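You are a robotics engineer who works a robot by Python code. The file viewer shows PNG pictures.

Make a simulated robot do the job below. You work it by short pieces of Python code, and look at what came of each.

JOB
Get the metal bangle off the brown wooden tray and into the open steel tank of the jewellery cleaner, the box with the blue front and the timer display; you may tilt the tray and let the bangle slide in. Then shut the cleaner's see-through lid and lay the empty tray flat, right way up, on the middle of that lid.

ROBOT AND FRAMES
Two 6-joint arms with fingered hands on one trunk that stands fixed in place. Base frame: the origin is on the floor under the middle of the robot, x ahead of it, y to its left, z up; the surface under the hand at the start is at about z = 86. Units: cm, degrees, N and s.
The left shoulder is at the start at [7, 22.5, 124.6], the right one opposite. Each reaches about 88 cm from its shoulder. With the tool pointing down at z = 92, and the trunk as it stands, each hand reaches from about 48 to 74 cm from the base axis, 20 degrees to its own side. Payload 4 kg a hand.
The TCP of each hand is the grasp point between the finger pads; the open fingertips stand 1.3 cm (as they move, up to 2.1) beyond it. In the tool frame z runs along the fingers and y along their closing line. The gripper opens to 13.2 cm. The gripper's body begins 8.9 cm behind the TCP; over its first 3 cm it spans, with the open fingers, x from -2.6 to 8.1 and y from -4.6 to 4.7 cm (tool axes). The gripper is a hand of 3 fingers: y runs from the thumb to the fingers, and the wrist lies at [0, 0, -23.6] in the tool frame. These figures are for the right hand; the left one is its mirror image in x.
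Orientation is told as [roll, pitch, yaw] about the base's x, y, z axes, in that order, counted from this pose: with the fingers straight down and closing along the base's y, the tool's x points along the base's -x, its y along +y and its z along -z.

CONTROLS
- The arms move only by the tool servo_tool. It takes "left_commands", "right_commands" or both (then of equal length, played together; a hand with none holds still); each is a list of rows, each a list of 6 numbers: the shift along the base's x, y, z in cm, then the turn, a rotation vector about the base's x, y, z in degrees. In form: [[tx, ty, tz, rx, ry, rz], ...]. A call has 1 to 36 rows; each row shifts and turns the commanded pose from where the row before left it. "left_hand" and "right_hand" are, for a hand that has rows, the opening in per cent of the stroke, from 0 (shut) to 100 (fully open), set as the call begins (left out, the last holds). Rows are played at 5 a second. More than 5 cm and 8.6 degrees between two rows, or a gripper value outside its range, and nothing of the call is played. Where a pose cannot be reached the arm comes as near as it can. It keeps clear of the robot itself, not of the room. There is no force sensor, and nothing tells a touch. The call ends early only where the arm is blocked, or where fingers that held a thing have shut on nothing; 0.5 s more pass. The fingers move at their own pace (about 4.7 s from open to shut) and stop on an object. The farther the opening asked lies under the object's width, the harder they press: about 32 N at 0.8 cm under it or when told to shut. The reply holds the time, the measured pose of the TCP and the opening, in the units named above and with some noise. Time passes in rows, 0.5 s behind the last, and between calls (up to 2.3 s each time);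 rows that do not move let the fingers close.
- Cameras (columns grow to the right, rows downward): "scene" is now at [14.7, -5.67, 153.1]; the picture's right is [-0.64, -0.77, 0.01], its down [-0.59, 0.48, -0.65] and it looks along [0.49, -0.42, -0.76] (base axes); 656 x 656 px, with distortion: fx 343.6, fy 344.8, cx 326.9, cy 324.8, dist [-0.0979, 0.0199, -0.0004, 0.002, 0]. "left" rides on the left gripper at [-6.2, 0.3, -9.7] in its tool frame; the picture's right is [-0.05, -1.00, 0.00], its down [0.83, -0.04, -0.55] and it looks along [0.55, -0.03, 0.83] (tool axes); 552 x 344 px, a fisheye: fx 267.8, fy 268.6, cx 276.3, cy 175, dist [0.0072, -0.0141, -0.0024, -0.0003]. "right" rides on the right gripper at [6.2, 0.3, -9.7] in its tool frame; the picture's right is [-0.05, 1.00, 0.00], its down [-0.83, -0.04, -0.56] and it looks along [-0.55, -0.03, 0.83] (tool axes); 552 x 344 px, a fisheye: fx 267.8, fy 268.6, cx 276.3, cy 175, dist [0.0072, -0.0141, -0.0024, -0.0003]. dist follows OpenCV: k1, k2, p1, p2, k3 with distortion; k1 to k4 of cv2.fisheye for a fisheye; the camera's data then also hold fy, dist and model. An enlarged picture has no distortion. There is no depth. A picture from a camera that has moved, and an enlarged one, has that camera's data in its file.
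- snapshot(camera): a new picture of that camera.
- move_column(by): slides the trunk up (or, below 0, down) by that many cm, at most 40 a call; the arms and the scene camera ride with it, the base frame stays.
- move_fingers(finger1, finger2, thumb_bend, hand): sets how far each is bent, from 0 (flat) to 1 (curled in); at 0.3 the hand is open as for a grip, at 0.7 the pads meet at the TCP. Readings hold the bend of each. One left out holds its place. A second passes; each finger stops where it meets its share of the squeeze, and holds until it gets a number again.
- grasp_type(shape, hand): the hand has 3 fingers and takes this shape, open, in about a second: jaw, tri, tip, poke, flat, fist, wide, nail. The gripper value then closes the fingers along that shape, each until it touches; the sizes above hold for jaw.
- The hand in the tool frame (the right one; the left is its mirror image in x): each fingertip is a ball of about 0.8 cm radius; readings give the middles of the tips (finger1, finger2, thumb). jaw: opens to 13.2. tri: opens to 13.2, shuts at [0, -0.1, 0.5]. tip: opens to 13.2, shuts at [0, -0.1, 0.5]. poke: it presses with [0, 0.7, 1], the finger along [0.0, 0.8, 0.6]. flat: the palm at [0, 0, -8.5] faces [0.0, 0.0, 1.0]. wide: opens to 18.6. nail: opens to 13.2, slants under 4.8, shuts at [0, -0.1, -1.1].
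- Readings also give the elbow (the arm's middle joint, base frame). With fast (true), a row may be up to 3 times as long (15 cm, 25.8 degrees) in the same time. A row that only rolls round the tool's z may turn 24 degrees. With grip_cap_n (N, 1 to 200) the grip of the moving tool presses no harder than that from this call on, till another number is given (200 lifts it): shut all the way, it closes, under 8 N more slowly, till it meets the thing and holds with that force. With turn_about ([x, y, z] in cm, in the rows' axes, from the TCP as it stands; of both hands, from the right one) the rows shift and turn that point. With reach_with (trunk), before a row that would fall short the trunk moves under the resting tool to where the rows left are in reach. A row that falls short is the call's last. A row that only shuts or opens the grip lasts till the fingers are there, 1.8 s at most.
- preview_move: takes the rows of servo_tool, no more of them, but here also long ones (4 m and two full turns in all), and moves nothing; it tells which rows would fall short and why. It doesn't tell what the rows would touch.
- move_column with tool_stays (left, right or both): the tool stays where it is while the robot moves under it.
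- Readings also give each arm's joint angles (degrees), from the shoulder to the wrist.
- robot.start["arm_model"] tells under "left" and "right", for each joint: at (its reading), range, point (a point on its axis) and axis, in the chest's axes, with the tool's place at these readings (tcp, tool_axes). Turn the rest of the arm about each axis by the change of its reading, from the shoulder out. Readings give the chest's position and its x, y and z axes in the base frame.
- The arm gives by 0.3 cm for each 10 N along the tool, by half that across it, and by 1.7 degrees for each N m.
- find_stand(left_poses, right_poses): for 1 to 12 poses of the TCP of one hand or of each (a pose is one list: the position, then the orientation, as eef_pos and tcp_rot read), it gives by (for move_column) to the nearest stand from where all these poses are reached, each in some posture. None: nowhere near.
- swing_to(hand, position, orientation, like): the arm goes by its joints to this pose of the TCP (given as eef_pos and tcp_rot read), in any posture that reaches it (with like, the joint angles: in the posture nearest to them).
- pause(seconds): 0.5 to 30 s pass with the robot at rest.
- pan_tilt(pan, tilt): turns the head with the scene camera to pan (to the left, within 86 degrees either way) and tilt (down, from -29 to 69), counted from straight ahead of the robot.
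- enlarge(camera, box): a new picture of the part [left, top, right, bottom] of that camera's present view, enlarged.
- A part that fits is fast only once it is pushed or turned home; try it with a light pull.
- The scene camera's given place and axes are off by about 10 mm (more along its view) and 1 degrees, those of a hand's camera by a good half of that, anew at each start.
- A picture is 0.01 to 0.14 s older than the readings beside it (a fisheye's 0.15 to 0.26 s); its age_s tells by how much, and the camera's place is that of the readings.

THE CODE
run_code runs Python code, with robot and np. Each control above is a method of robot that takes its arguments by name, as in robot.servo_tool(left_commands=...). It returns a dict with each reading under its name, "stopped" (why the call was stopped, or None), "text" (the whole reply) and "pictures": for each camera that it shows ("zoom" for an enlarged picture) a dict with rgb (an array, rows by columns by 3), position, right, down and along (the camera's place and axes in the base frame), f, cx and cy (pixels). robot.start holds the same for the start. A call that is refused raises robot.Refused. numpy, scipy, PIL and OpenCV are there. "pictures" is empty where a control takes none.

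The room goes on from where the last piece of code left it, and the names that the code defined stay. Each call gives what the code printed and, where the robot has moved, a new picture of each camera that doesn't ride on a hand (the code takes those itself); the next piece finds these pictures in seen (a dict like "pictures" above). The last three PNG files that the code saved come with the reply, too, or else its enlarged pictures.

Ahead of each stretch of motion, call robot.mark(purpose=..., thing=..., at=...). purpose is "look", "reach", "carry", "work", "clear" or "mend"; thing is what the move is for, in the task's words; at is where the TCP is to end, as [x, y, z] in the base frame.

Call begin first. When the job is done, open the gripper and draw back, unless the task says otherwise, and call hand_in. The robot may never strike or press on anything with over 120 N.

Request:
begin()

```text
The code runs in /workdir/runs/start0.
time: 0.0
left_eef_pos: [54.74, 22.42, 123.89]
left_tcp_rot: [0.1, 0.1, 0.0]
left_finger_gap: 13.19
left_shape: jaw
left_bend: [0.3, 0.3, 0.3]
left_fingertips: [[-1.18, 7.4, 0.45], [1.19, 7.4, 0.57], [-0.07, -7.5, 0.49]]
left_joint angles: [160.7, 0.0, 0.0, 85.8, 0.0, -73.8, 90.0]
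left_elbow: [20.47, 22.66, 153.92]
right_eef_pos: [54.69, -22.5, 124.04]
right_tcp_rot: [0.1, 0.1, 0.1]
right_finger_gap: 13.19
right_shape: jaw
right_bend: [0.3, 0.3, 0.3]
right_fingertips: [[1.22, 7.37, 0.57], [-1.22, 7.46, 0.48], [0.04, -7.51, 0.36]]
right_joint angles: [160.7, 0.0, 0.0, 85.7, 0.0, -74.0, -90.0]
right_elbow: [20.22, -22.32, 154.12]
trunk travel left (down, up): [-77.9, 6.1]
chest position: [2.49, -0.07, 124.57]
chest axes: [[0.9998, 0.0, -0.0191], [0.0, 1.0, 0.0], [0.0191, 0.0, 0.9998]]
head pan, tilt: [-39.8, 48.5]
at 0 s; pictures: scene
```

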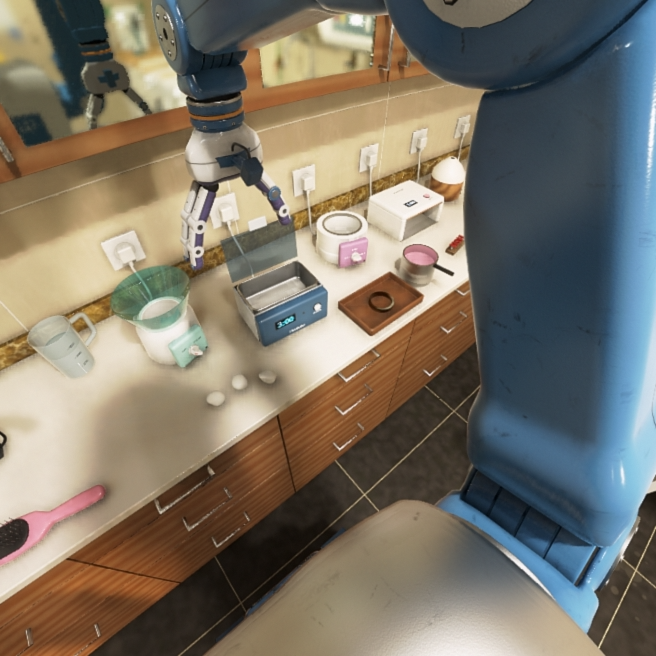

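```python
from PIL import Image
import cv2, json
print(robot.start.keys())
print(json.dumps(robot.start['arm_model'],default=str)[:4000])
def save(p,name,scale=1):
    im=Image.fromarray(np.asarray(p['rgb']).astype('uint8'))
    if scale!=1: im=im.resize((int(im.width*scale),int(im.height*scale)),Image.LANCZOS)
    im.save(name)
def info(p): return {k:v for k,v in p.items() if k!='rgb'}
S0=robot.start['pictures']['scene']; print(info(S0))
Z1=robot.enlarge(camera='scene',box=[210,210,350,350])['pictures']['zoom']; print(info(Z1),Z1['rgb'].shape); save(Z1,'z1.png')
Z2=robot.enlarge(camera='scene',box=[325,235,445,355])['pictures']['zoom']; print(info(Z2)); save(Z2,'z2.png')
R0=robot.snapshot(camera='right')['pictures']['right']; print(info(R0)); save(R0,'r0.png',2)
```

```text
dict_keys(['stopped', 'text', 'time', 'left_eef_pos', 'left_tcp_rot', 'left_finger_gap', 'left_shape', 'left_bend', 'left_fingertips', 'left_joint angles', 'left_elbow', 'right_eef_pos', 'right_tcp_rot', 'right_finger_gap', 'right_shape', 'right_bend', 'right_fingertips', 'right_joint angles', 'right_elbow', 'trunk travel left (down, up)', 'chest position', 'chest axes', 'head pan, tilt', 'pictures', 'arm_model'])
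{"left": {"at": [160.66, 0.0, 0.0, 85.82, 0.0, -73.83, 90.0], "range": [[-66.0, 170.0], [-23.0, 147.0], [0.0, 0.0], [2.0, 144.0], [-164.0, 164.0], [-115.0, 115.0], [-172.0, 172.0]], "point": [[4.61, 15.5, 0.13], [4.61, 22.5, 0.13], [7.64, 22.5, 9.32], [17.56, 22.5, 29.83], [28.14, 22.5, 30.27], [49.08, 22.5, 25.03], [49.28, 22.5, 19.53]], "axis": [[0.0, -1.0, 0.0], [-0.9497, 0.0, 0.313], [0.0, 0.0, 0.0], [0.0, 1.0, -0.0001], [-0.97, 0.0, 0.2429], [0.0, -1.0, 0.0], [-0.0368, 0.0, 0.9993]], "slides": [false, false, false, false, false, false, false], "tcp": [49.95, 22.5, 1.41], "tool_axes": [[-0.9993, 0.0, -0.0368], [0.0, 1.0, 0.0], [0.0368, 0.0, -0.9993]]}, "right": {"at": [160.7, 0.0, 0.0, 85.68, 0.0, -74.01, -90.0], "range": [[-66.0, 170.0], [-23.0, 147.0], [0.0, 0.0], [2.0, 144.0], [-164.0, 164.0], [-115.0, 115.0], [-172.0, 172.0]], "point": [[4.61, -15.5, 0.13], [4.61, -22.5, 0.13], [7.64, -22.5, 9.33], [17.54, -22.5, 29.84], [28.12, -22.5, 30.31], [49.08, -22.5, 25.13], [49.28, -22.5, 19.64]], "axis": [[0.0, -1.0, 0.0], [0.9499, 0.0, -0.3124], [0.0, 0.0, 0.0], [0.0, 1.0, 0.0], [0.9708, 0.0, -0.2399], [0.0, -1.0, 0.0], [0.0368, 0.0, -0.9993]], "slides": [false, false, false, false, false, false, false], "tcp": [49.95, -22.5, 1.52], "tool_axes": [[-0.9993, 0.0, -0.0368], [0.0, 1.0, 0.0], [0.0368, 0.0, -0.9993]]}}
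{'position': array([ 14.7 ,  -5.67, 153.1 ]), 'right': array([-0.6406, -0.7678,  0.0123]), 'down': array([-0.5877,  0.48  , -0.6513]), 'along': array([ 0.4942, -0.4244, -0.7587]), 'f': 343.6, 'cx': 326.9, 'cy': 324.8, 'fy': 344.8, 'dist': array([-0.0979,  0.0199, -0.0004,  0.002 ,  0.    ]), 'model': 'radial', 'age_s': 0.051}
{'position': array([ 14.7 ,  -5.67, 153.1 ]), 'right': array([-0.6406, -0.7678,  0.0123]), 'down': array([-0.5877,  0.48  , -0.6513]), 'along': array([ 0.4942, -0.4244, -0.7587]), 'f': 1574.9, 'cx': 549.2, 'cy': 538.0, 'age_s': 0.051} (656, 656, 3)
{'position': array([ 14.7 ,  -5.67, 153.1 ]), 'right': array([-0.6406, -0.7678,  0.0123]), 'down': array([-0.5877,  0.48  , -0.6513]), 'along': array([ 0.4942, -0.4244, -0.7587]), 'f': 1849.0, 'cx': 10.4, 'cy': 490.6, 'age_s': 0.051}
{'position': array([ 48.42, -22.13, 133.92]), 'right': array([ 5.190e-02,  9.986e-01, -6.000e-04]), 'down': array([ 0.8324, -0.0429,  0.5525]), 'along': array([ 0.5517, -0.0292, -0.8335]), 'f': 267.8, 'cx': 276.3, 'cy': 175.0, 'fy': 268.6, 'dist': array([ 0.0072, -0.0141, -0.0024, -0.0003]), 'model': 'fisheye', 'age_s': 0.241}
at 0 s; pictures: z1.png, z2.png, r0.png
```

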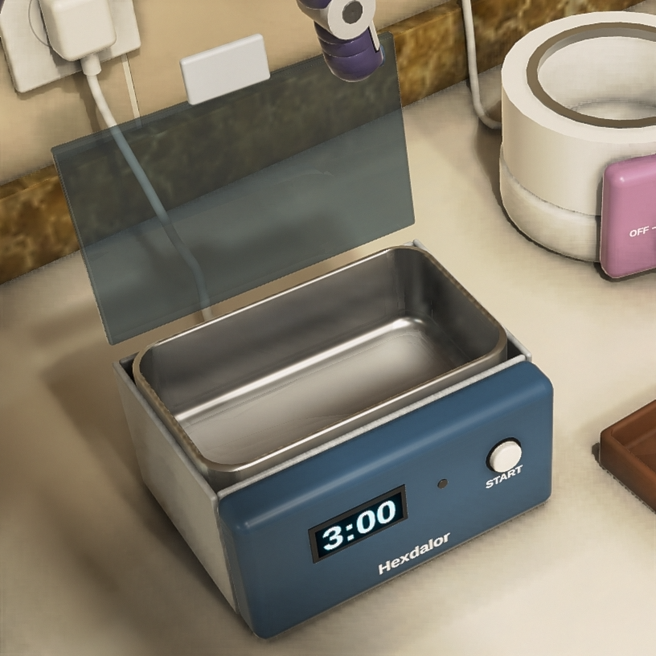

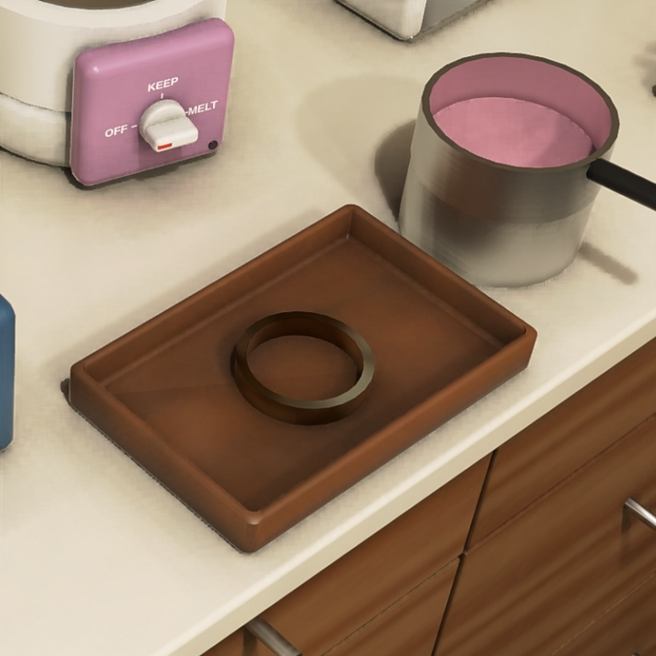

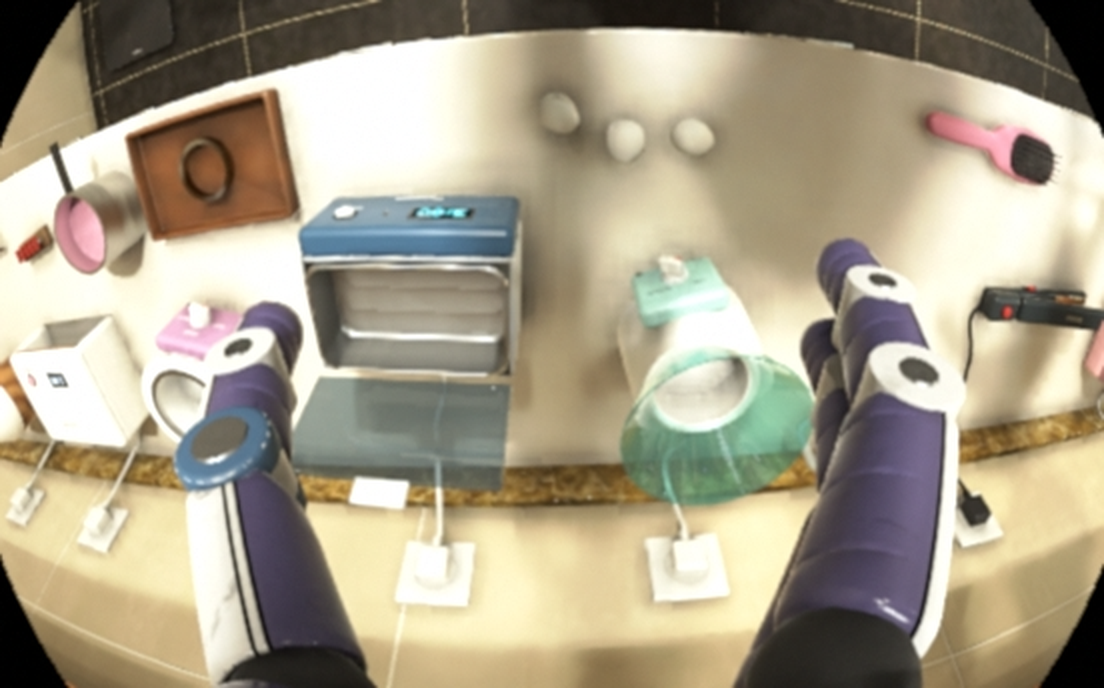

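```python
Z3=robot.enlarge(camera='right',box=[125,85,295,265])['pictures']['zoom']; print(info(Z3),Z3['rgb'].shape); save(Z3,'z3.png',2)
Z4=robot.enlarge(camera='right',box=[50,30,165,135])['pictures']['zoom']; print(info(Z4),Z4['rgb'].shape); save(Z4,'z4.png',2)
L0=robot.snapshot(camera='left')['pictures']['left']; print(info(L0)); save(L0,'l0.png',2)
```

```text
{'position': array([ 48.42, -22.13, 133.92]), 'right': array([ 5.190e-02,  9.986e-01, -6.000e-04]), 'down': array([ 0.8324, -0.0429,  0.5525]), 'along': array([ 0.5517, -0.0292, -0.8335]), 'f': 702.3, 'cx': 483.1, 'cy': 275.8, 'age_s': 0.241} (552, 552, 3)
{'position': array([ 48.42, -22.13, 133.92]), 'right': array([ 5.190e-02,  9.986e-01, -6.000e-04]), 'down': array([ 0.8324, -0.0429,  0.5525]), 'along': array([ 0.5517, -0.0292, -0.8335]), 'f': 608.6, 'cx': 822.4, 'cy': 587.0, 'age_s': 0.241} (552, 552, 3)
{'position': array([ 60.94,  22.86, 133.78]), 'right': array([ 0.0516, -0.9987,  0.0015]), 'down': array([-0.8295, -0.042 ,  0.557 ]), 'along': array([-0.5562, -0.0301, -0.8305]), 'f': 267.8, 'cx': 276.3, 'cy': 175.0, 'fy': 268.6, 'dist': array([ 0.0072, -0.0141, -0.0024, -0.0003]), 'model': 'fisheye', 'age_s': 0.208}
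at 0 s; pictures: z3.png, z4.png, l0.png
```

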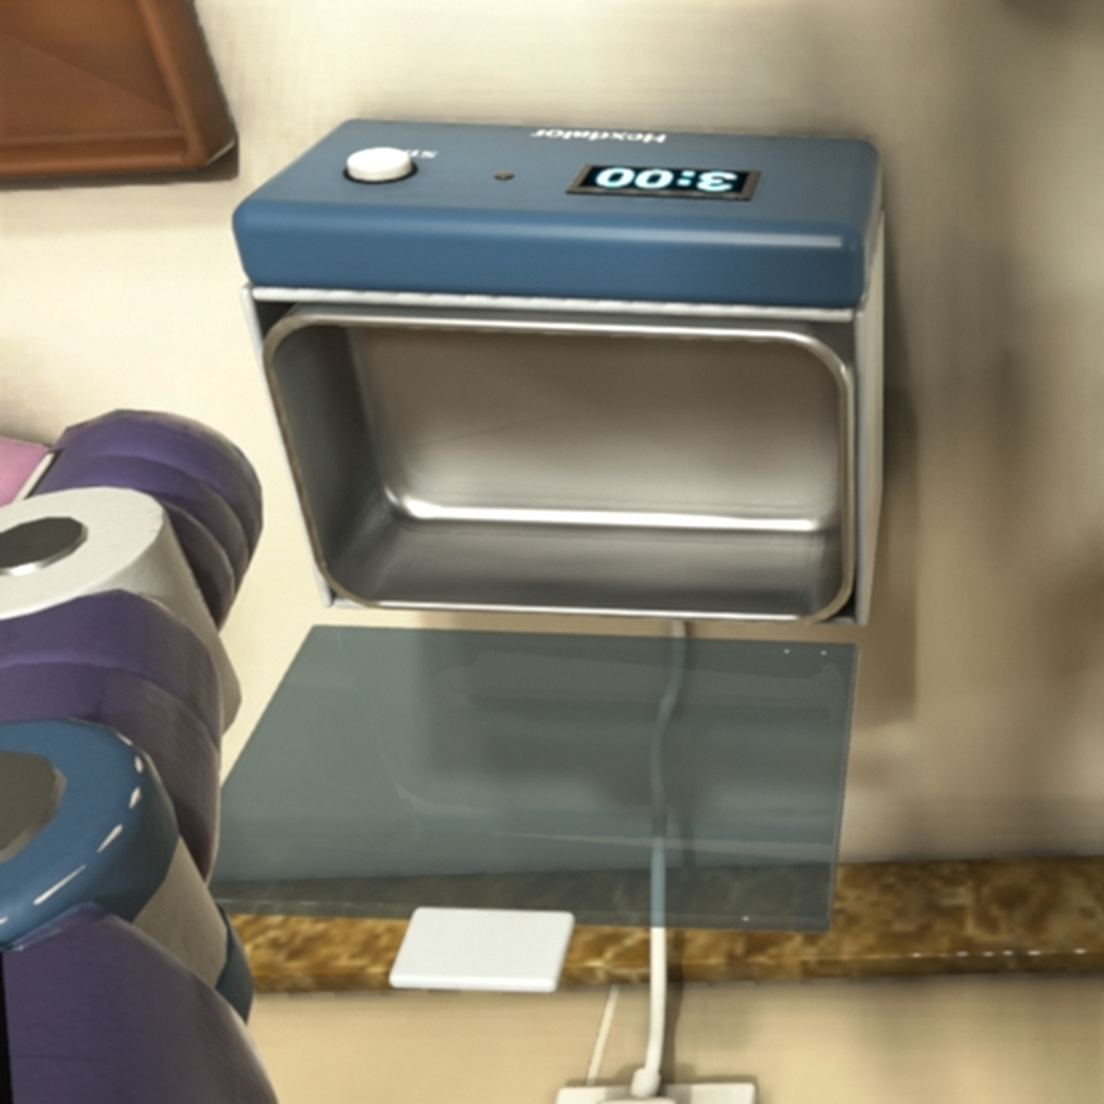

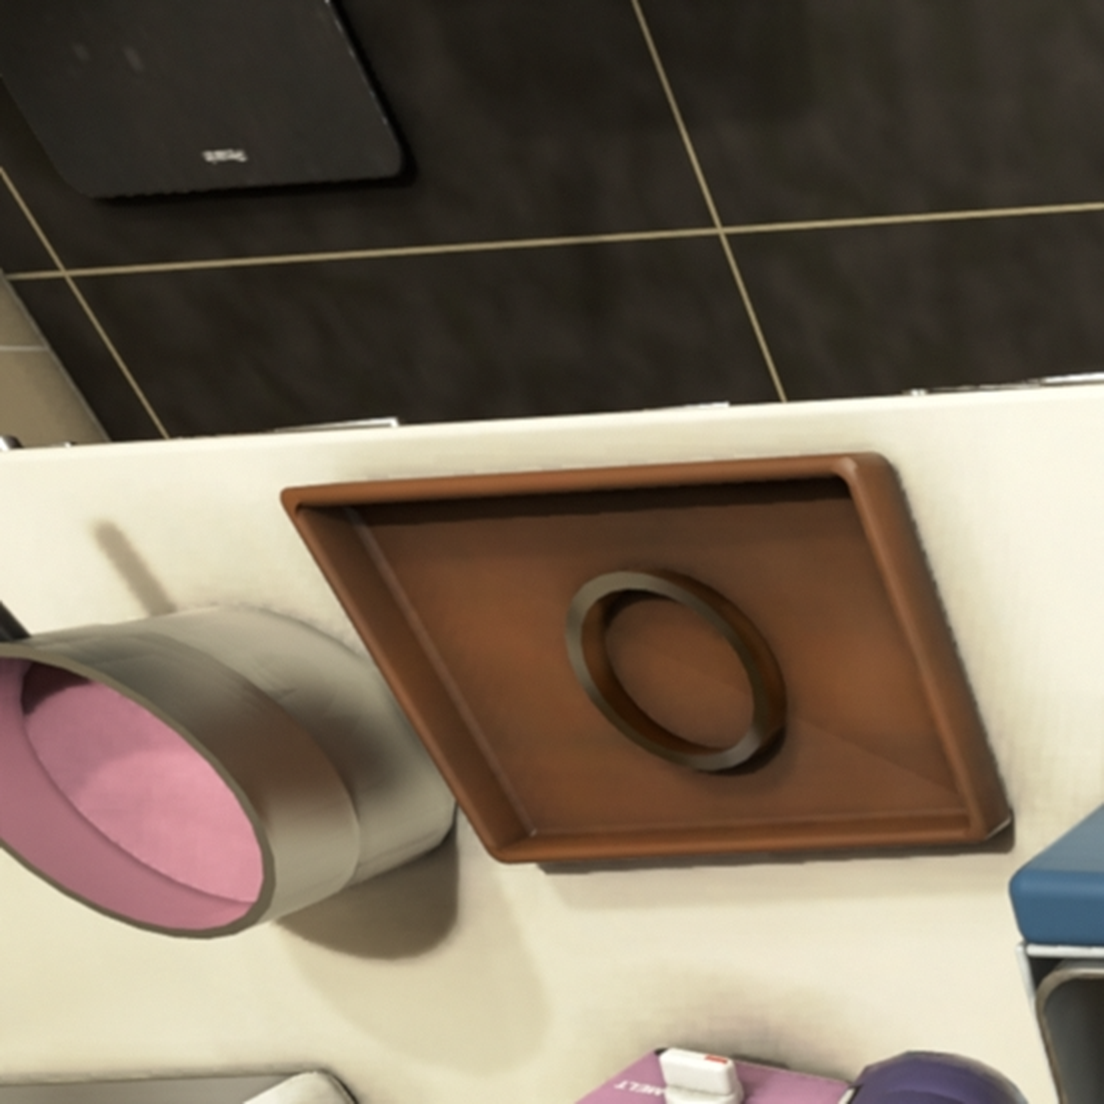

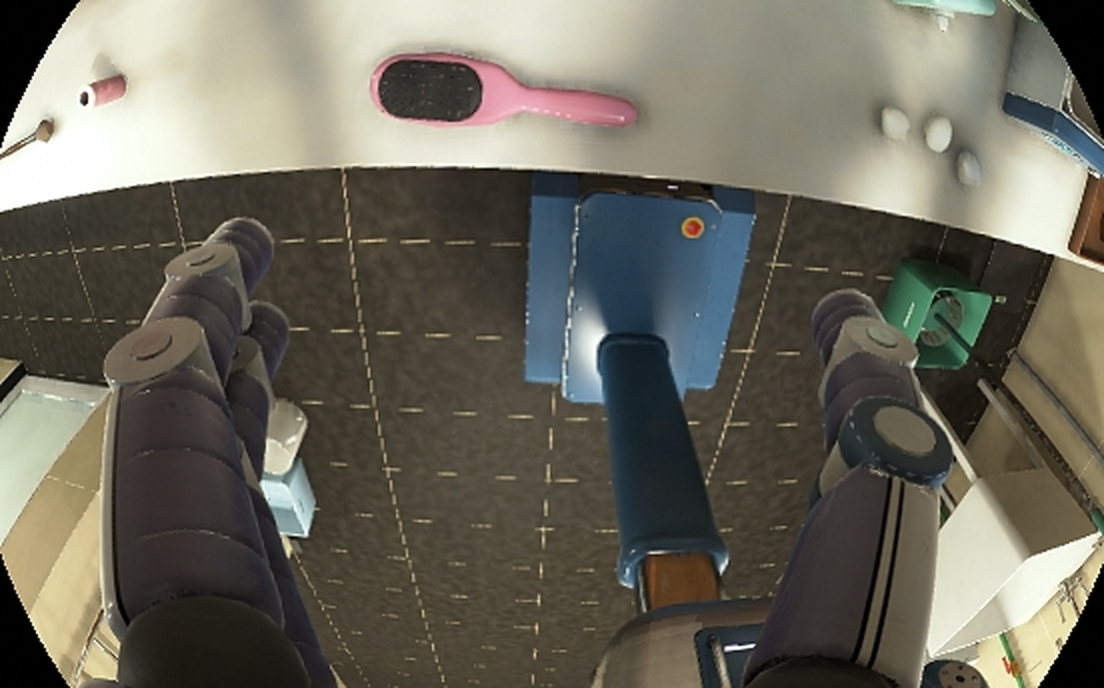

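```python
np.set_printoptions(precision=2,suppress=True,linewidth=150)
def ray(p,u,v):
    f=p['f']; fy=p.get('fy',f)
    if p.get('model')=='fisheye':
        K=np.array([[f,0,p['cx']],[0,fy,p['cy']],[0,0,1]])
        x,y=cv2.fisheye.undistortPoints(np.array([[[u,v]]],float),K,np.array(p['dist']))[0,0]
    elif p.get('model')=='radial':
        K=np.array([[f,0,p['cx']],[0,fy,p['cy']],[0,0,1]])
        x,y=cv2.undistortPoints(np.array([[[u,v]]],float),K,np.array(p['dist']))[0,0]
    else:
        x,y=(u-p['cx'])/f,(v-p['cy'])/fy
    d=x*np.array(p['right'])+y*np.array(p['down'])+np.array(p['along'])
    return np.array(p['position'],float),d/np.linalg.norm(d)
def onz(p,u,v,z):
    o,d=ray(p,u,v); return o+d*(z-o[2])/d[2]
def tri(*obs):
    A=np.zeros((3,3));b=np.zeros(3);rs=[ray(*o) for o in obs]
    for o,d in rs:
        M=np.eye(3)-np.outer(d,d);A+=M;b+=M@o
    X=np.linalg.solve(A,b)
    return X,[round(float(np.linalg.norm(np.cross(X-o,d))),2) for o,d in rs]
def proj(p,X):
    X=np.atleast_2d(np.array(X,float))-np.array(p['position'])
    C=np.stack([X@np.array(p['right']),X@np.array(p['down']),X@np.array(p['along'])],1)
    f=p['f']; fy=p.get('fy',f);K=np.array([[f,0,p['cx']],[0,fy,p['cy']],[0,0,1]])
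    if p.get('model')=='fisheye':
        return cv2.fisheye.projectPoints(C[None],np.zeros(3),np.zeros(3),K,np.array(p['dist']))[0][0]
    d=np.array(p['dist']) if p.get('model')=='radial' else np.zeros(5)
    return cv2.projectPoints(C,np.zeros(3),np.zeros(3),K,d)[0][:,0]
pairs={
'lid top left':((Z1,52,148),(Z3,831/2,932/2)),
'lid bot left':((Z1,110,346),(Z3,859/2,644/2)),
'lid bot right':((Z1,415,223),(Z3,314/2,626/2)),
'tab top left':((Z1,181,60),(Z3,555/2,990/2)),
'tab top right':((Z1,262,34),(Z3,390/2,986/2)),
'tab bot left':((Z1,192,105),(Z3,574/2,913/2)),
'tab bot right':((Z1,270,78),(Z3,414/2,908/2)),
'body FL':((Z1,218,495),(Z3,862/2,314/2)),
'body FR':((Z1,530,356),(Z3,245/2,289/2)),
'body BL':((Z1,114,362),(Z3,866/2,623/2)),
'body BR':((Z1,417,241),(Z3,330/2,605/2)),
'led':((Z1,442,483),(Z3,504/2,175/2)),
'button':((Z1,507,457),(Z3,378/2,160/2)),
'disp TL':((Z1,309,530),(Z3,752/2,200/2)),
'disp TR':((Z1,405,484),(Z3,567/2,193/2)),
'tray near left top':((Z2,252,518),(Z4,845/2,464/2)),
'tray near right top':((Z2,533,329),(Z4,288/2,495/2)),
'tray far right top':((Z2,352,207),(Z4,502/2,857/2)),
'tray far left top':((Z2,76,367),(Z4,985/2,837/2)),
'tray far right inner bottom':((Z2,349,237),(Z4,534/2,832/2)),
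'bangle top centre':((Z2,305,359),(Z4,668/2,671/2)),
'knob red':((Z2,165,147),(Z4,716/2,1059/2)),
}
for k,v in pairs.items(): print(k,*tri(*v))
print('counter edge',onz(Z4,0,450/2,86),onz(Z4,1100/2,385/2,86),onz(Z2,160,652,86),onz(Z2,656,315,86))
print('tray bottom corner',onz(Z2,250,553,86),onz(Z4,888/2,457/2,86))
```

```text
lid top left [ 74.51 -26.89 110.59] [0.2, 0.2]
lid bot left [ 75.61 -27.32  97.55] [0.36, 0.36]
lid bot right [ 75.97 -46.77  95.15] [0.68, 0.68]
tab top left [ 71.75 -32.35 114.25] [0.4, 0.4]
tab top right [ 74.98 -38.04 111.49] [0.59, 0.59]
tab bot left [ 73.06 -33.05 110.94] [0.44, 0.44]
tab bot right [ 74.85 -38.14 109.14] [0.53, 0.53]
body FL [ 64.89 -26.56  95.66] [0.56, 0.56]
body FR [ 64.31 -45.91  93.52] [0.67, 0.67]
body BL [ 75.35 -27.16  96.72] [0.41, 0.41]
body BR [ 76.08 -46.84  93.72] [0.73, 0.73]
led [ 61.86 -37.84  91.03] [0.58, 0.58]
button [ 61.33 -41.84  90.7 ] [0.63, 0.63]
disp TL [ 62.36 -29.86  92.76] [0.56, 0.56]
disp TR [ 62.04 -35.58  92.38] [0.6, 0.6]
tray near left top [ 49.64 -50.02  86.34] [0.61, 0.61]
tray near right top [ 49.69 -70.7   85.51] [0.8, 0.8]
tray far right top [ 63.08 -71.58  84.42] [0.73, 0.73]
tray far left top [ 62.57 -50.14  86.03] [0.79, 0.79]
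tray far right inner bottom [ 62.51 -71.06  82.9 ] [0.72, 0.72]
bangle top centre [ 56.06 -60.4   85.08] [0.69, 0.69]
knob red [ 71.79 -65.12  86.59] [0.68, 0.68]
counter edge [ 47.86 -77.96  86.  ] [ 47.97 -40.16  86.  ] [ 46.91 -42.3   86.  ] [ 46.32 -77.18  86.  ]
tray bottom corner [ 48.41 -49.4   86.  ] [ 49.62 -47.97  86.  ]
at 0 s; pictures: none, as the robot has not moved
```

```python
Z5=robot.enlarge(camera='scene',box=[150,110,320,280])['pictures']['zoom']; save(Z5,'z5.png',1.5)
Z6=robot.enlarge(camera='scene',box=[0,0,330,330])['pictures']['zoom']; save(Z6,'z6.png',1.5)
Z7=robot.enlarge(camera='scene',box=[240,0,500,260])['pictures']['zoom']; save(Z7,'z7.png',1.5)
from scipy.spatial.transform import Rotation as Rot
R_0=np.diag([-1.,1,-1])
def Rtool(rpy): return Rot.from_euler('xyz',rpy,degrees=True).as_matrix()@R_0
st=robot.start
tips=np.array(st['right_eef_pos'])+np.array(st['right_fingertips'])@Rtool(st['right_tcp_rot']).T
print(tips); print(proj(Z5,tips)*1.5); print(proj(R0,tips)*2)
```

```text
[[ 53.46 -15.13 123.48]
 [ 55.9  -15.04 123.57]
 [ 54.66 -30.01 123.67]]
[[295.18 899.42]
 [247.9  850.21]
 [762.25 661.65]]
[[857.12 271.15]
 [840.74 357.77]
 [256.32 344.85]]
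at 0 s; pictures: z5.png, z6.png, z7.png
```

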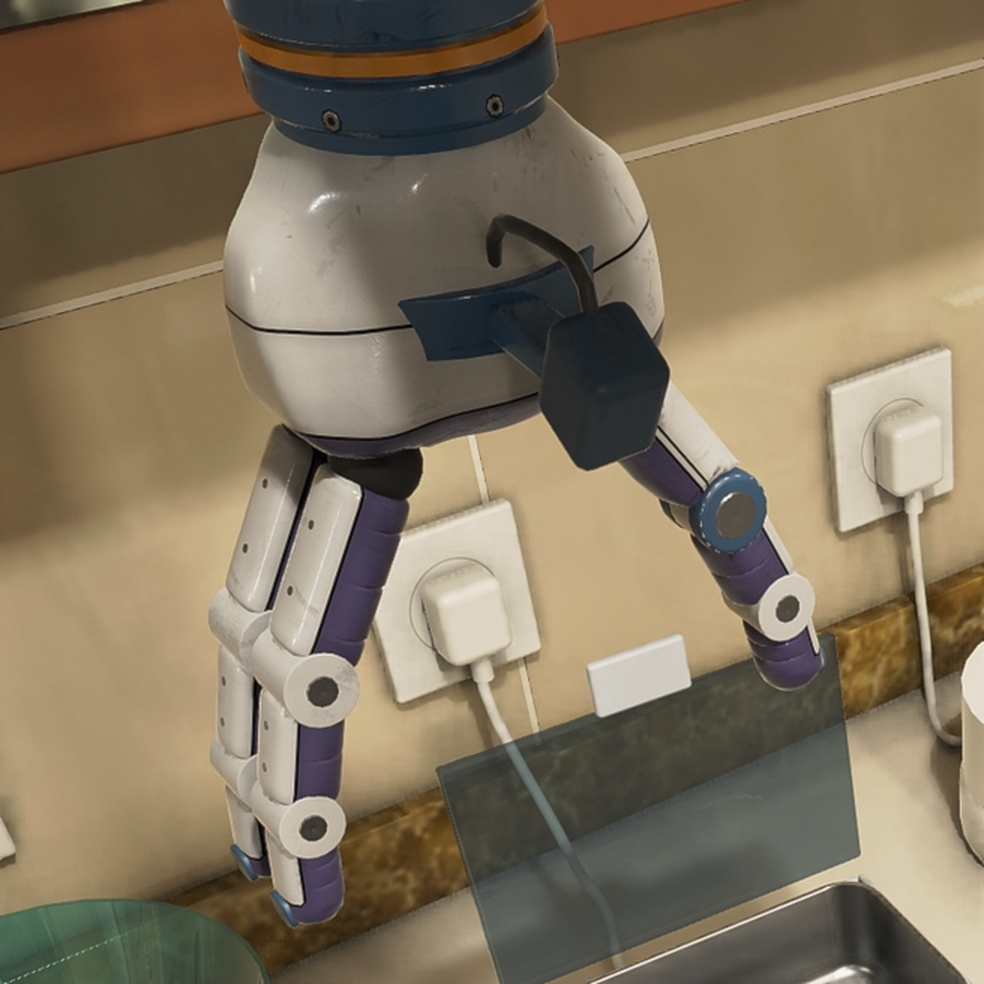

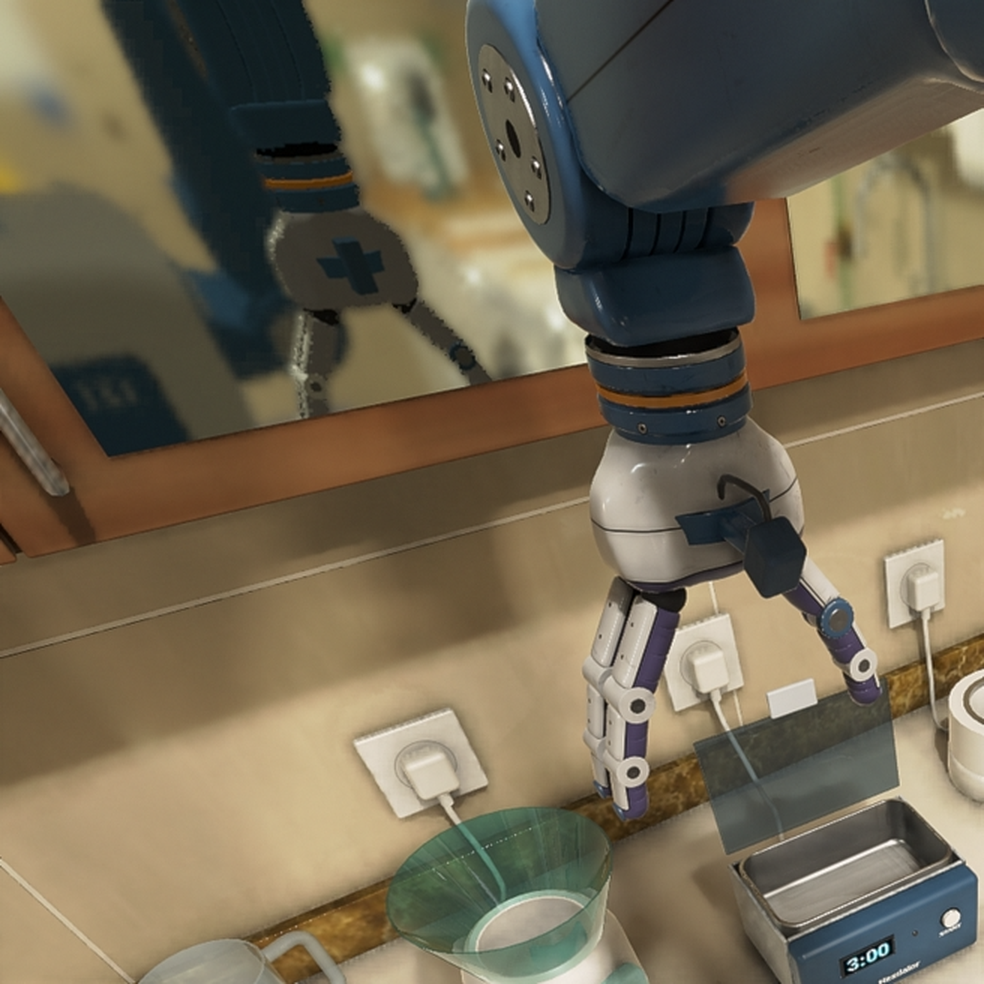

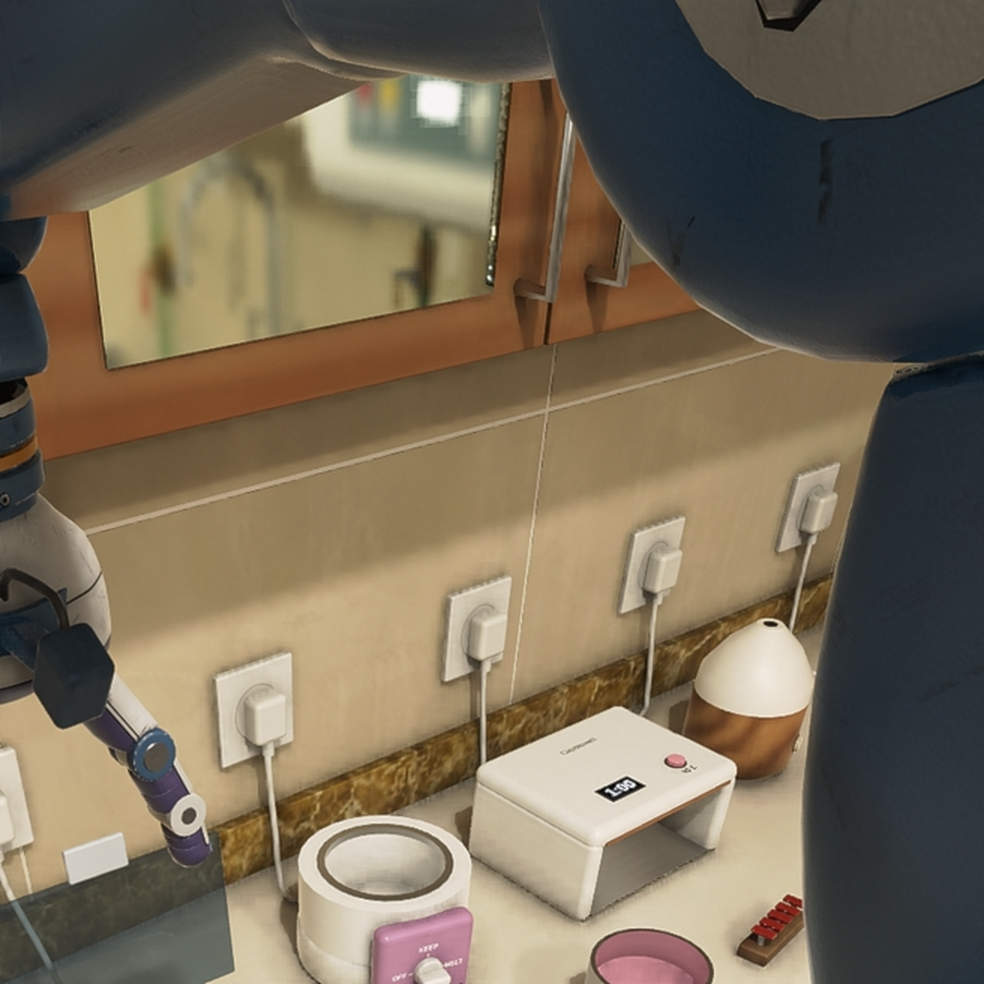

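```python
Z8=robot.enlarge(camera='right',box=[165,130,379,344])['pictures']['zoom']; save(Z8,'z8.png',2)
Z9=robot.enlarge(camera='right',box=[255,10,405,160])['pictures']['zoom']; save(Z9,'z9.png',2)
Z10=robot.enlarge(camera='scene',box=[90,215,300,425])['pictures']['zoom']; save(Z10,'z10.png',1.5)
# mirror plane from orange ring centre
o,d=ray(Z6,672/1.5,385/1.5); t=(54.7-o[0])/d[0]; P=o+t*d; print(P)
o,d=ray(Z6,307/1.5,181/1.5); 
for k in (1,2):
    t=(P[k]-o[k])/d[k]; Q=o+t*d; print(Q,(Q[0]+54.7)/2)
```

```text
[ 54.7  -23.05 140.62]
[110.19 -23.05 140.43] 82.44338598451048
[108.79 -22.79 140.62] 81.74582895487492
at 0 s; pictures: z8.png, z9.png, z10.png
```

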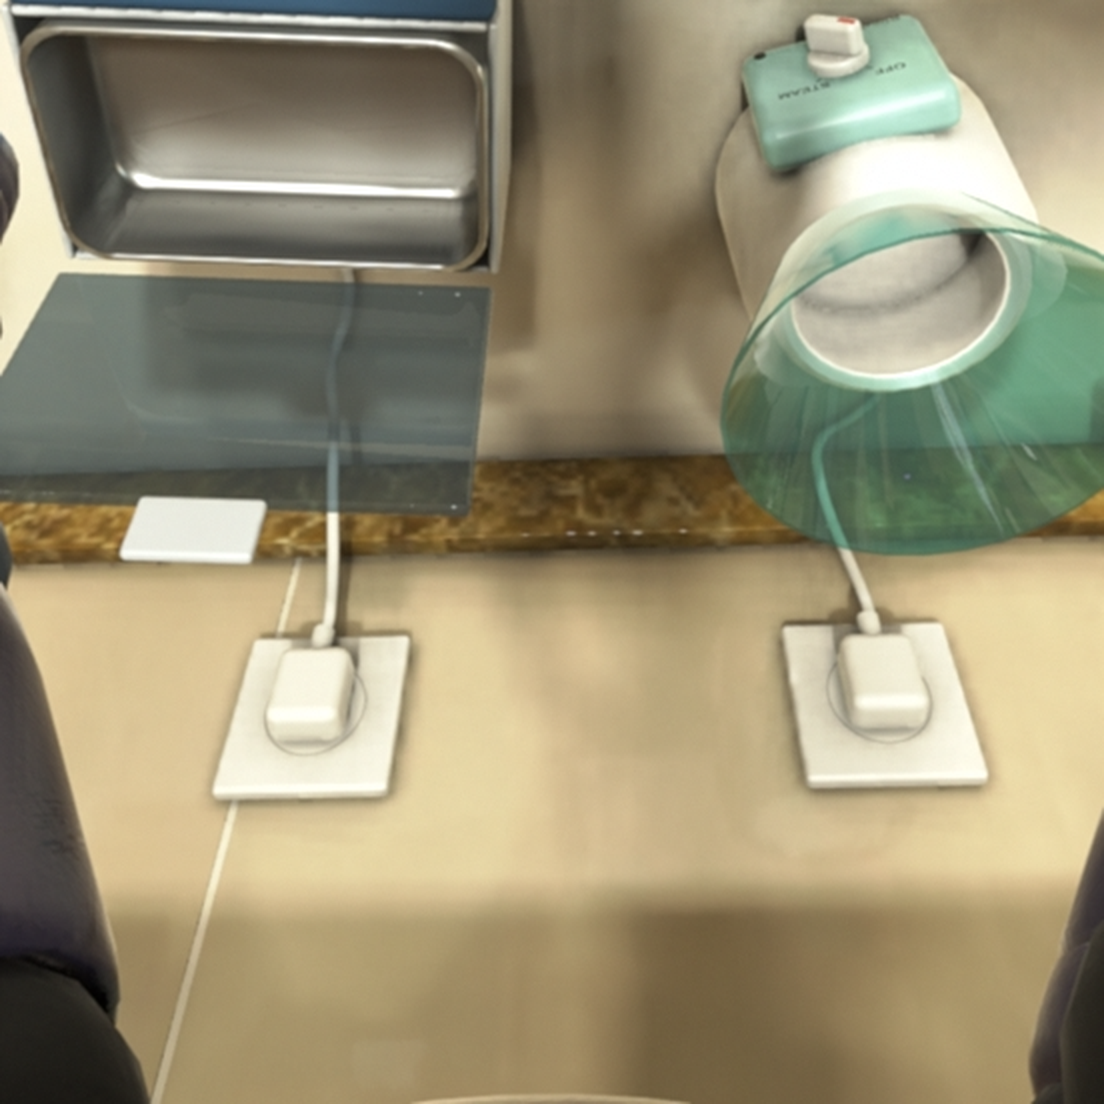

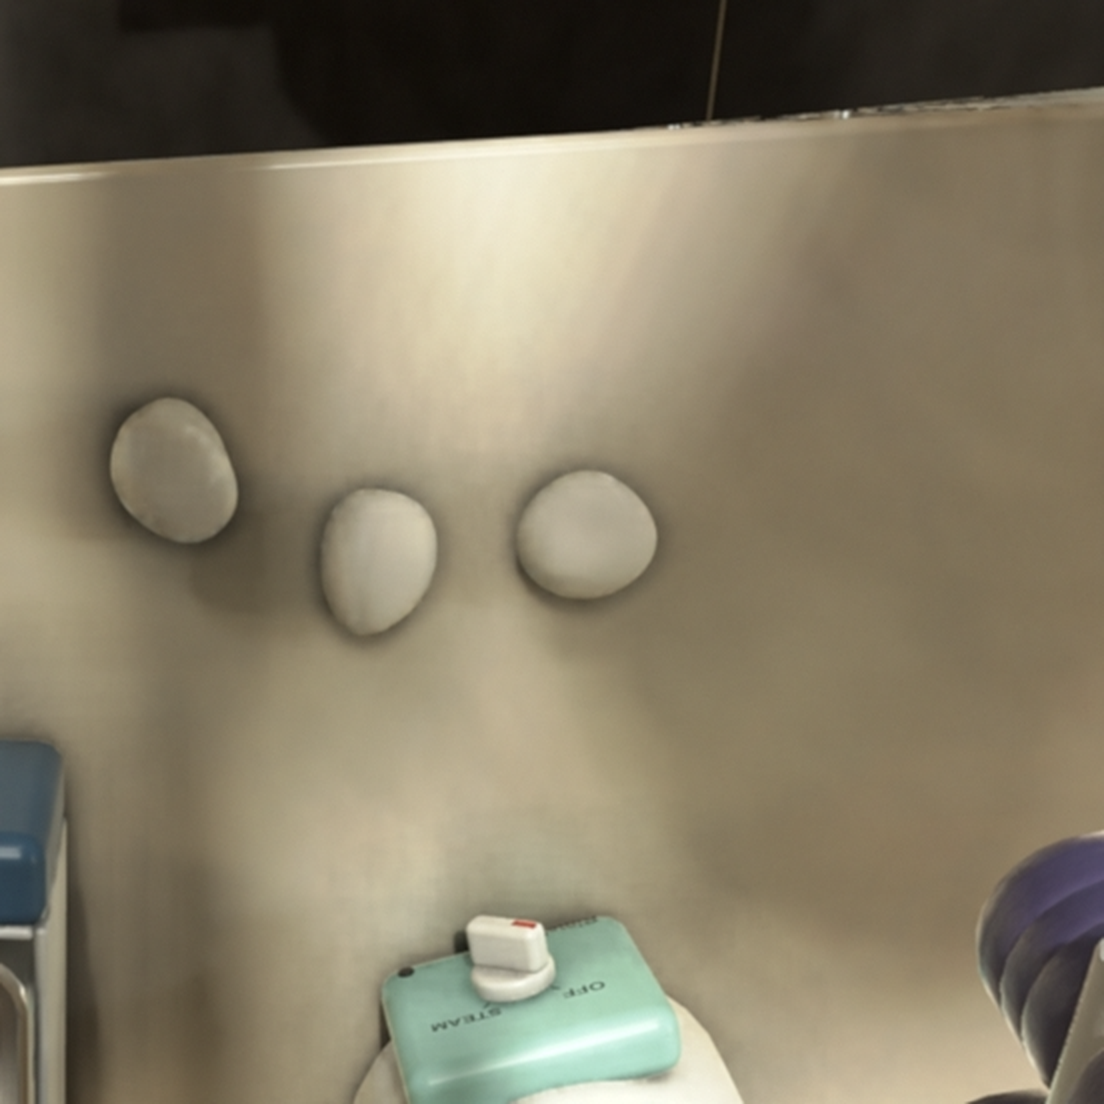

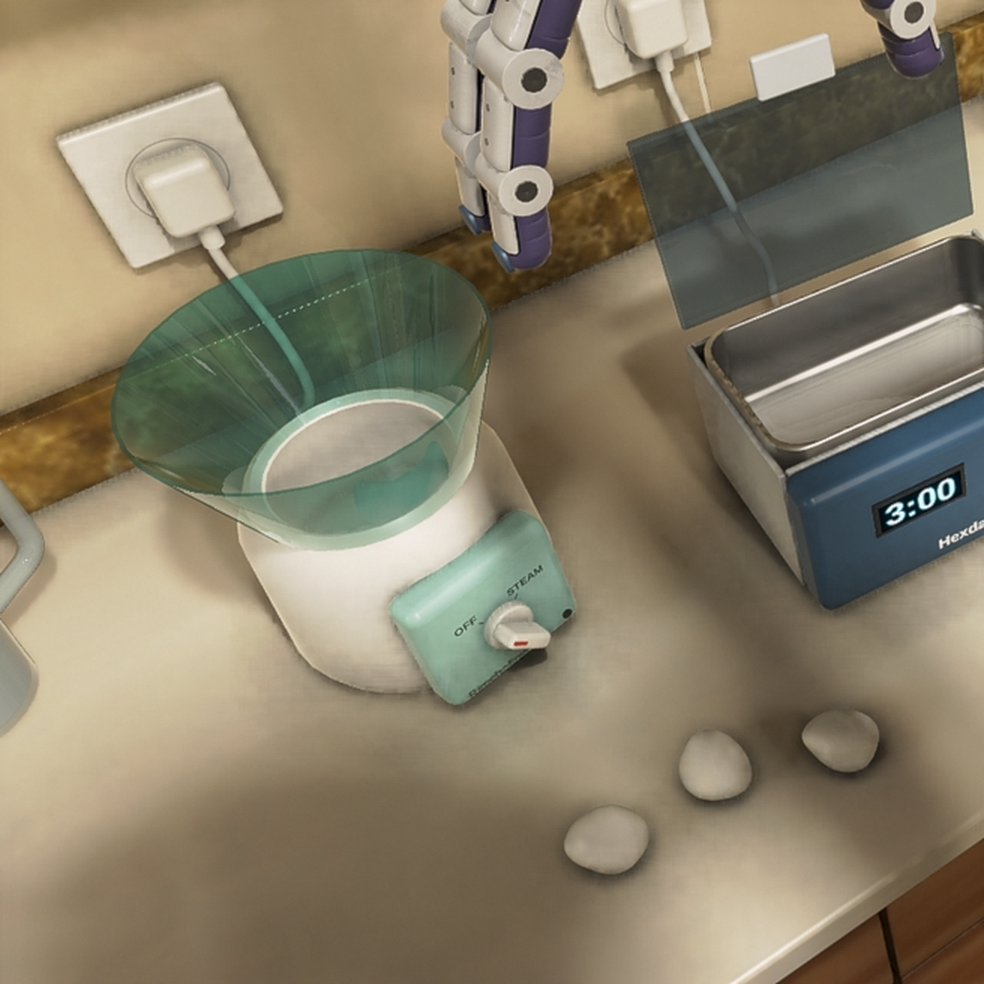

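```python
from scipy.optimize import least_squares
for z in (S0,Z1,Z2,Z5,Z6,Z7,Z10): z['cam']='s'
for z in (R0,Z3,Z4,Z8,Z9): z['cam']='r'
pairs.update({
'sockA TL':((Z10,56/1.5,137/1.5),(Z8,987/2,780/2)),
'sockA TR':((Z10,219/1.5,86/1.5),(Z8,809/2,782/2)),
'sockA BL':((Z10,137/1.5,268/1.5),(Z8,942/2,622/2)),
'sockA BR':((Z10,282/1.5,212/1.5),(Z8,783/2,626/2)),
'sockB TR':((Z5,508/1.5,501/1.5),(Z8,213/2,793/2)),
'sockB BL':((Z5,401/1.5,702/1.5),(Z8,408/2,636/2)),
'sockB BR':((Z5,540/1.5,650/1.5),(Z8,256/2,640/2)),
'steam red':((Z10,520/1.5,643/1.5),(Z9,524/2,924/2)),
'steam led':((Z10,567/1.5,614/1.5),(Z9,405/2,972/2)),
'stone1':((Z10,607/1.5,840/1.5),(Z9,587/2,535/2)),
'stone2':((Z10,715/1.5,765/1.5),(Z9,378/2,560/2)),
'stone3':((Z10,842/1.5,740/1.5),(Z9,175/2,470/2)),
})
CAL={'s':np.zeros(6),'r':np.zeros(6)}
def cor(p,cal=None):
    c=(cal or CAL)[p['cam']]
    M=np.stack([p['right'],p['down'],p['along']],1)
    M2=M@Rot.from_rotvec(np.radians(c[3:])).as_matrix()
    q=dict(p); q['position']=np.array(p['position'])+M@c[:3]; q['right'],q['down'],q['along']=M2.T
    return q
def angres(p,u,v,X,cal):
    q=cor(p,cal); o,d=ray(q,u,v); e=(X-o)/np.linalg.norm(X-o)
    return e-d
names=list(pairs)
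X0=np.array([tri(*pairs[n])[0] for n in names])
samez=[['lid bot left','lid bot right'],['tab top left','tab top right'],['tab bot left','tab bot right'],['body FL','body FR','body BL','body BR'],['disp TL','disp TR'],
['tray near left top','tray near right top','tray far right top','tray far left top'],['sockA TL','sockA TR','sockB TR'],['sockA BL','sockA BR','sockB BL','sockB BR']]
samexy=[('sockA TL','sockA BL'),('sockA TR','sockA BR'),('sockB TR','sockB BR')]
known=[(Z5,312/1.5,893/1.5,tips[0],0.003),(Z5,787/1.5,660/1.5,tips[2],0.003),(R0,847/2,268/2,tips[0],0.008),(R0,270/2,333/2,tips[2],0.012)]
def res(x):
    cal={'s':x[:6],'r':x[6:12]}; X=dict(zip(names,x[12:].reshape(-1,3)))
    r=[x[:3]/np.array([.7,.7,1.2]),x[3:6]/.7,x[6:9]/.4,x[9:12]/.4]
    for n in names:
        for (p,u,v) in pairs[n]: r.append(angres(p,u,v,X[n],cal)/0.0015)
    for g in samez:
        z=np.array([X[n][2] for n in g]); r.append((z-z.mean())/0.05)
    for a,b in samexy: r.append((X[a][:2]-X[b][:2])/0.05)
    for p,u,v,P,s in known: r.append(angres(p,u,v,P,cal)/s)
    r.append([(X['tray far right inner bottom'][2]-86.6)/0.5])
    return np.concatenate(r)
sol=least_squares(res,np.r_[np.zeros(12),X0.ravel()],loss='soft_l1')
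print(sol.x[:12],sol.cost)
CAL={'s':sol.x[:6],'r':sol.x[6:12]}
XX=dict(zip(names,sol.x[12:].reshape(-1,3)))
for n in names: print(n,XX[n],tri(*[(cor(p),u,v) for p,u,v in pairs[n]]))
print('counter edge',onz(cor(Z4),0,450/2,86),onz(cor(Z4),1100/2,385/2,86),onz(cor(Z9),0,168/2,86),onz(cor(Z9),550,92/2,86),onz(cor(Z2),160,652,86),onz(cor(Z2),656,315,86))
print('tray bottom corner',onz(cor(Z2),250,553,86),onz(cor(Z4),888/2,457/2,86))
```

```text
[-0.37  0.16  0.95  0.34 -0.39 -0.3   0.01  0.2  -0.63 -0.13 -0.36 -0.29] 10.610820005222156
lid top left [ 78.49 -27.67 107.9 ] (array([ 78.48, -27.68, 107.89]), [0.02, 0.02])
lid bot left [ 77.43 -27.62  96.13] (array([ 77.5 , -27.62,  96.07]), [0.03, 0.03])
lid bot right [ 75.82 -46.22  96.13] (array([ 75.75, -46.15,  96.23]), [0.01, 0.01])
tab top left [ 78.34 -34.94 109.78] (array([ 78.02, -34.81, 110.03]), [0.02, 0.02])
tab top right [ 77.98 -39.33 109.78] (array([ 78.37, -39.55, 109.46]), [0.0, 0.0])
tab bot left [ 77.56 -34.74 107.79] (array([ 77.54, -34.73, 107.81]), [0.01, 0.01])
tab bot right [ 77.18 -39.12 107.79] (array([ 77.21, -39.09, 107.76]), [0.06, 0.06])
body FL [ 65.63 -26.54  95.16] (array([ 65.47, -26.56,  95.42]), [0.1, 0.1])
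body FR [ 63.94 -45.    95.16] (array([ 64.01, -45.09,  95.01]), [0.0, 0.0])
body BL [ 77.26 -27.45  95.16] (array([ 77.13, -27.43,  95.32]), [0.01, 0.01])
body BR [ 75.62 -46.01  95.16] (array([ 75.95, -46.3 ,  94.72]), [0.03, 0.03])
led [ 61.91 -37.54  91.91] (array([ 61.91, -37.52,  91.9 ]), [0.03, 0.03])
button [ 61.24 -41.32  91.94] (array([ 61.24, -41.31,  91.94]), [0.01, 0.01])
disp TL [ 62.68 -29.77  93.01] (array([ 62.67, -29.79,  93.  ]), [0.03, 0.03])
disp TR [ 62.2  -35.37  93.01] (array([ 62.19, -35.37,  93.02]), [0.01, 0.01])
tray near left top [ 49.65 -49.01  88.32] (array([ 49.63, -48.9 ,  88.46]), [0.05, 0.05])
tray near right top [ 49.59 -68.25  88.32] (array([ 49.55, -68.02,  88.63]), [0.11, 0.11])
tray far right top [ 61.98 -68.15  88.31] (array([ 62.13, -68.5 ,  87.96]), [0.03, 0.03])
tray far left top [ 62.12 -48.86  88.31] (array([ 62.26, -49.13,  87.95]), [0.09, 0.09])
tray far right inner bottom [ 61.6  -68.02  86.51] (array([ 61.64, -68.1 ,  86.43]), [0.01, 0.01])
bangle top centre [ 55.7  -58.51  87.83] (array([ 55.7 , -58.51,  87.82]), [0.01, 0.01])
knob red [ 70.33 -62.38  90.  ] (array([ 70.33, -62.36,  89.99]), [0.04, 0.04])
sockA TL [ 99.83  -5.86 105.8 ] (array([ 99.79,  -5.9 , 105.91]), [0.07, 0.07])
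sockA TR [ 99.76 -14.09 105.78] (array([100.2 , -14.05, 105.51]), [0.02, 0.02])
sockA BL [99.82 -5.85 97.3 ] (array([99.11, -5.95, 97.75]), [0.01, 0.01])
sockA BR [ 99.76 -14.09  97.3 ] (array([100.07, -14.06,  97.1 ]), [0.01, 0.01])
sockB TR [ 99.77 -42.4  105.78] (array([102.59, -43.52, 104.19]), [0.02, 0.02])
sockB BL [ 99.84 -34.19  97.31] (array([ 99.76, -34.17,  97.37]), [0.02, 0.02])
sockB BR [ 99.78 -42.41  97.31] (array([101.35, -43.05,  96.24]), [0.02, 0.02])
steam red [ 68.32 -11.98  90.2 ] (array([ 68.33, -11.96,  90.21]), [0.04, 0.04])
steam led [ 71.43 -15.13  86.82] (array([ 71.44, -15.12,  86.83]), [0.03, 0.03])
stone1 [ 57.61 -10.41  86.91] (array([ 57.61, -10.4 ,  86.91]), [0.02, 0.02])
stone2 [ 57.96 -16.5   87.06] (array([ 57.95, -16.51,  87.05]), [0.02, 0.02])
stone3 [ 55.28 -22.33  86.87] (array([ 55.29, -22.32,  86.87]), [0.02, 0.02])
counter edge [ 47.79 -79.63  86.  ] [ 47.88 -40.84  86.  ] [ 47.87 -26.65  86.  ] [47.7   1.86 86.  ] [ 47.93 -41.91  86.  ] [ 47.67 -76.58  86.  ]
tray bottom corner [ 49.48 -48.95  86.  ] [ 49.57 -48.81  86.  ]
at 0 s; pictures: none, as the robot has not moved
```

```python
def circ(P):
    P=np.array(P)[:,:2];A=np.c_[2*P,np.ones(len(P))];s=np.linalg.lstsq(A,(P**2).sum(1),rcond=None)[0]
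    return s[:2],np.sqrt(s[2]+s[0]**2+s[1]**2)
c2=cor(Z2)
print('bangle',circ([onz(c2,u,v,87.83) for u,v in [(235,353),(376,366),(298,311),(312,408)]]))
print('bangle',circ([onz(cor(Z4),u/2,v/2,87.83) for u,v in [(565,630),(625,571),(771,718),(712,771)]]))
def onx(p,u,v,x):
    o,d=ray(p,u,v); return o+d*(x-o[0])/d[0]
print('cab bottom',onx(cor(Z6),30/1.5,557/1.5,81.5),onx(cor(Z7),547/1.5,345/1.5,81.5),'handle',onx(cor(Z7),553/1.5,298/1.5,79),onx(cor(Z6),60/1.5,490/1.5,79))
print('tank floor highlight',tri((cor(Z1),404,323),(cor(Z3),415/2,512/2)),tri((cor(Z1),190,414),(cor(Z3),812/2,525/2)))
print('tank rim',[onz(cor(Z3),u/2,v/2,95.4) for u,v in [(560,335),(590,605),(300,470),(842,480)]])
print('pot',circ([onz(c2,u,v,93) for u,v in [(422,100),(619,120),(510,52),(530,177)]]),circ([onz(cor(Z4),u/2,v/2,93) for u,v in [(10,643),(275,880),(200,938),(0,822)]]))

def pose_of(r): return np.array(r['right_eef_pos'],float),Rot.from_euler('xyz',r['right_tcp_rot'],degrees=True)
def E(r,p,y): return Rot.from_euler('xyz',[r,p,y],degrees=True)
def rows_from(p0,R0_,poses):
    rows=[]
    for p,R in poses:
        rows.append([float(a) for a in np.r_[p-p0,np.degrees((R*R0_.inv()).as_rotvec())]]); p0,R0_=p,R
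    return rows
p0,Q0=pose_of(robot.start)
seq=[(np.array([55.7,-58.5,98]),E(0,0,0)),(np.array([55.7,-58.5,88.7]),E(0,0,0)),(np.array([56,-57,101]),E(0,0,0)),(np.array([69.8,-36.2,102]),E(0,-8,-5)),(np.array([70,-36.2,91]),E(0,-8,-5)),(np.array([68,-36.2,108]),E(0,-20,-5)),(np.array([77.8,-37,109]),E(0,-30,-5)),(np.array([63.7,-35.6,96.3]),E(0,-35,-5)),(np.array([55.8,-58.6,100]),E(0,-3,0)*E(0,0,-90)),(np.array([55.8,-58.6,87.9]),E(0,-3,0)*E(0,0,-90)),(np.array([70.6,-36.25,102]),E(0,-4,-5)*E(0,0,-90)),(np.array([70.6,-36.25,97.8]),E(0,-4,-5)*E(0,0,-90))]
print(robot.preview_move(right_commands=rows_from(p0,Q0,seq))['text'])
```

```text
bangle (array([ 55.72, -58.54]), np.float64(3.420910700033671))
bangle (array([ 55.85, -58.52]), np.float64(3.443939796852042))
cab bottom [ 81.5    2.56 130.8 ] [ 81.5  -79.56 130.75] handle [ 79.   -76.79 134.09] [ 79.    -0.55 134.08]
tank floor highlight (array([ 75.05, -44.48,  90.14]), [0.05, 0.05]) (array([ 75.14, -29.76,  91.6 ]), [0.35, 0.35])
tank rim [array([ 65.79, -35.74,  95.4 ]), array([ 75.88, -36.85,  95.4 ]), array([ 70.11, -45.19,  95.4 ]), array([ 71.3 , -27.67,  95.4 ])]
pot (array([ 58.24, -75.92]), np.float64(5.146725413800178)) (array([ 57.98, -75.65]), np.float64(4.883479859552519))
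every row is in reach
right fingertips at the last pose, as now bent (base frame): [[77.9, -35.7, 97.8], [77.7, -38.1, 97.8], [63.0, -35.6, 96.9]]
at 0 s; pictures: scene
```

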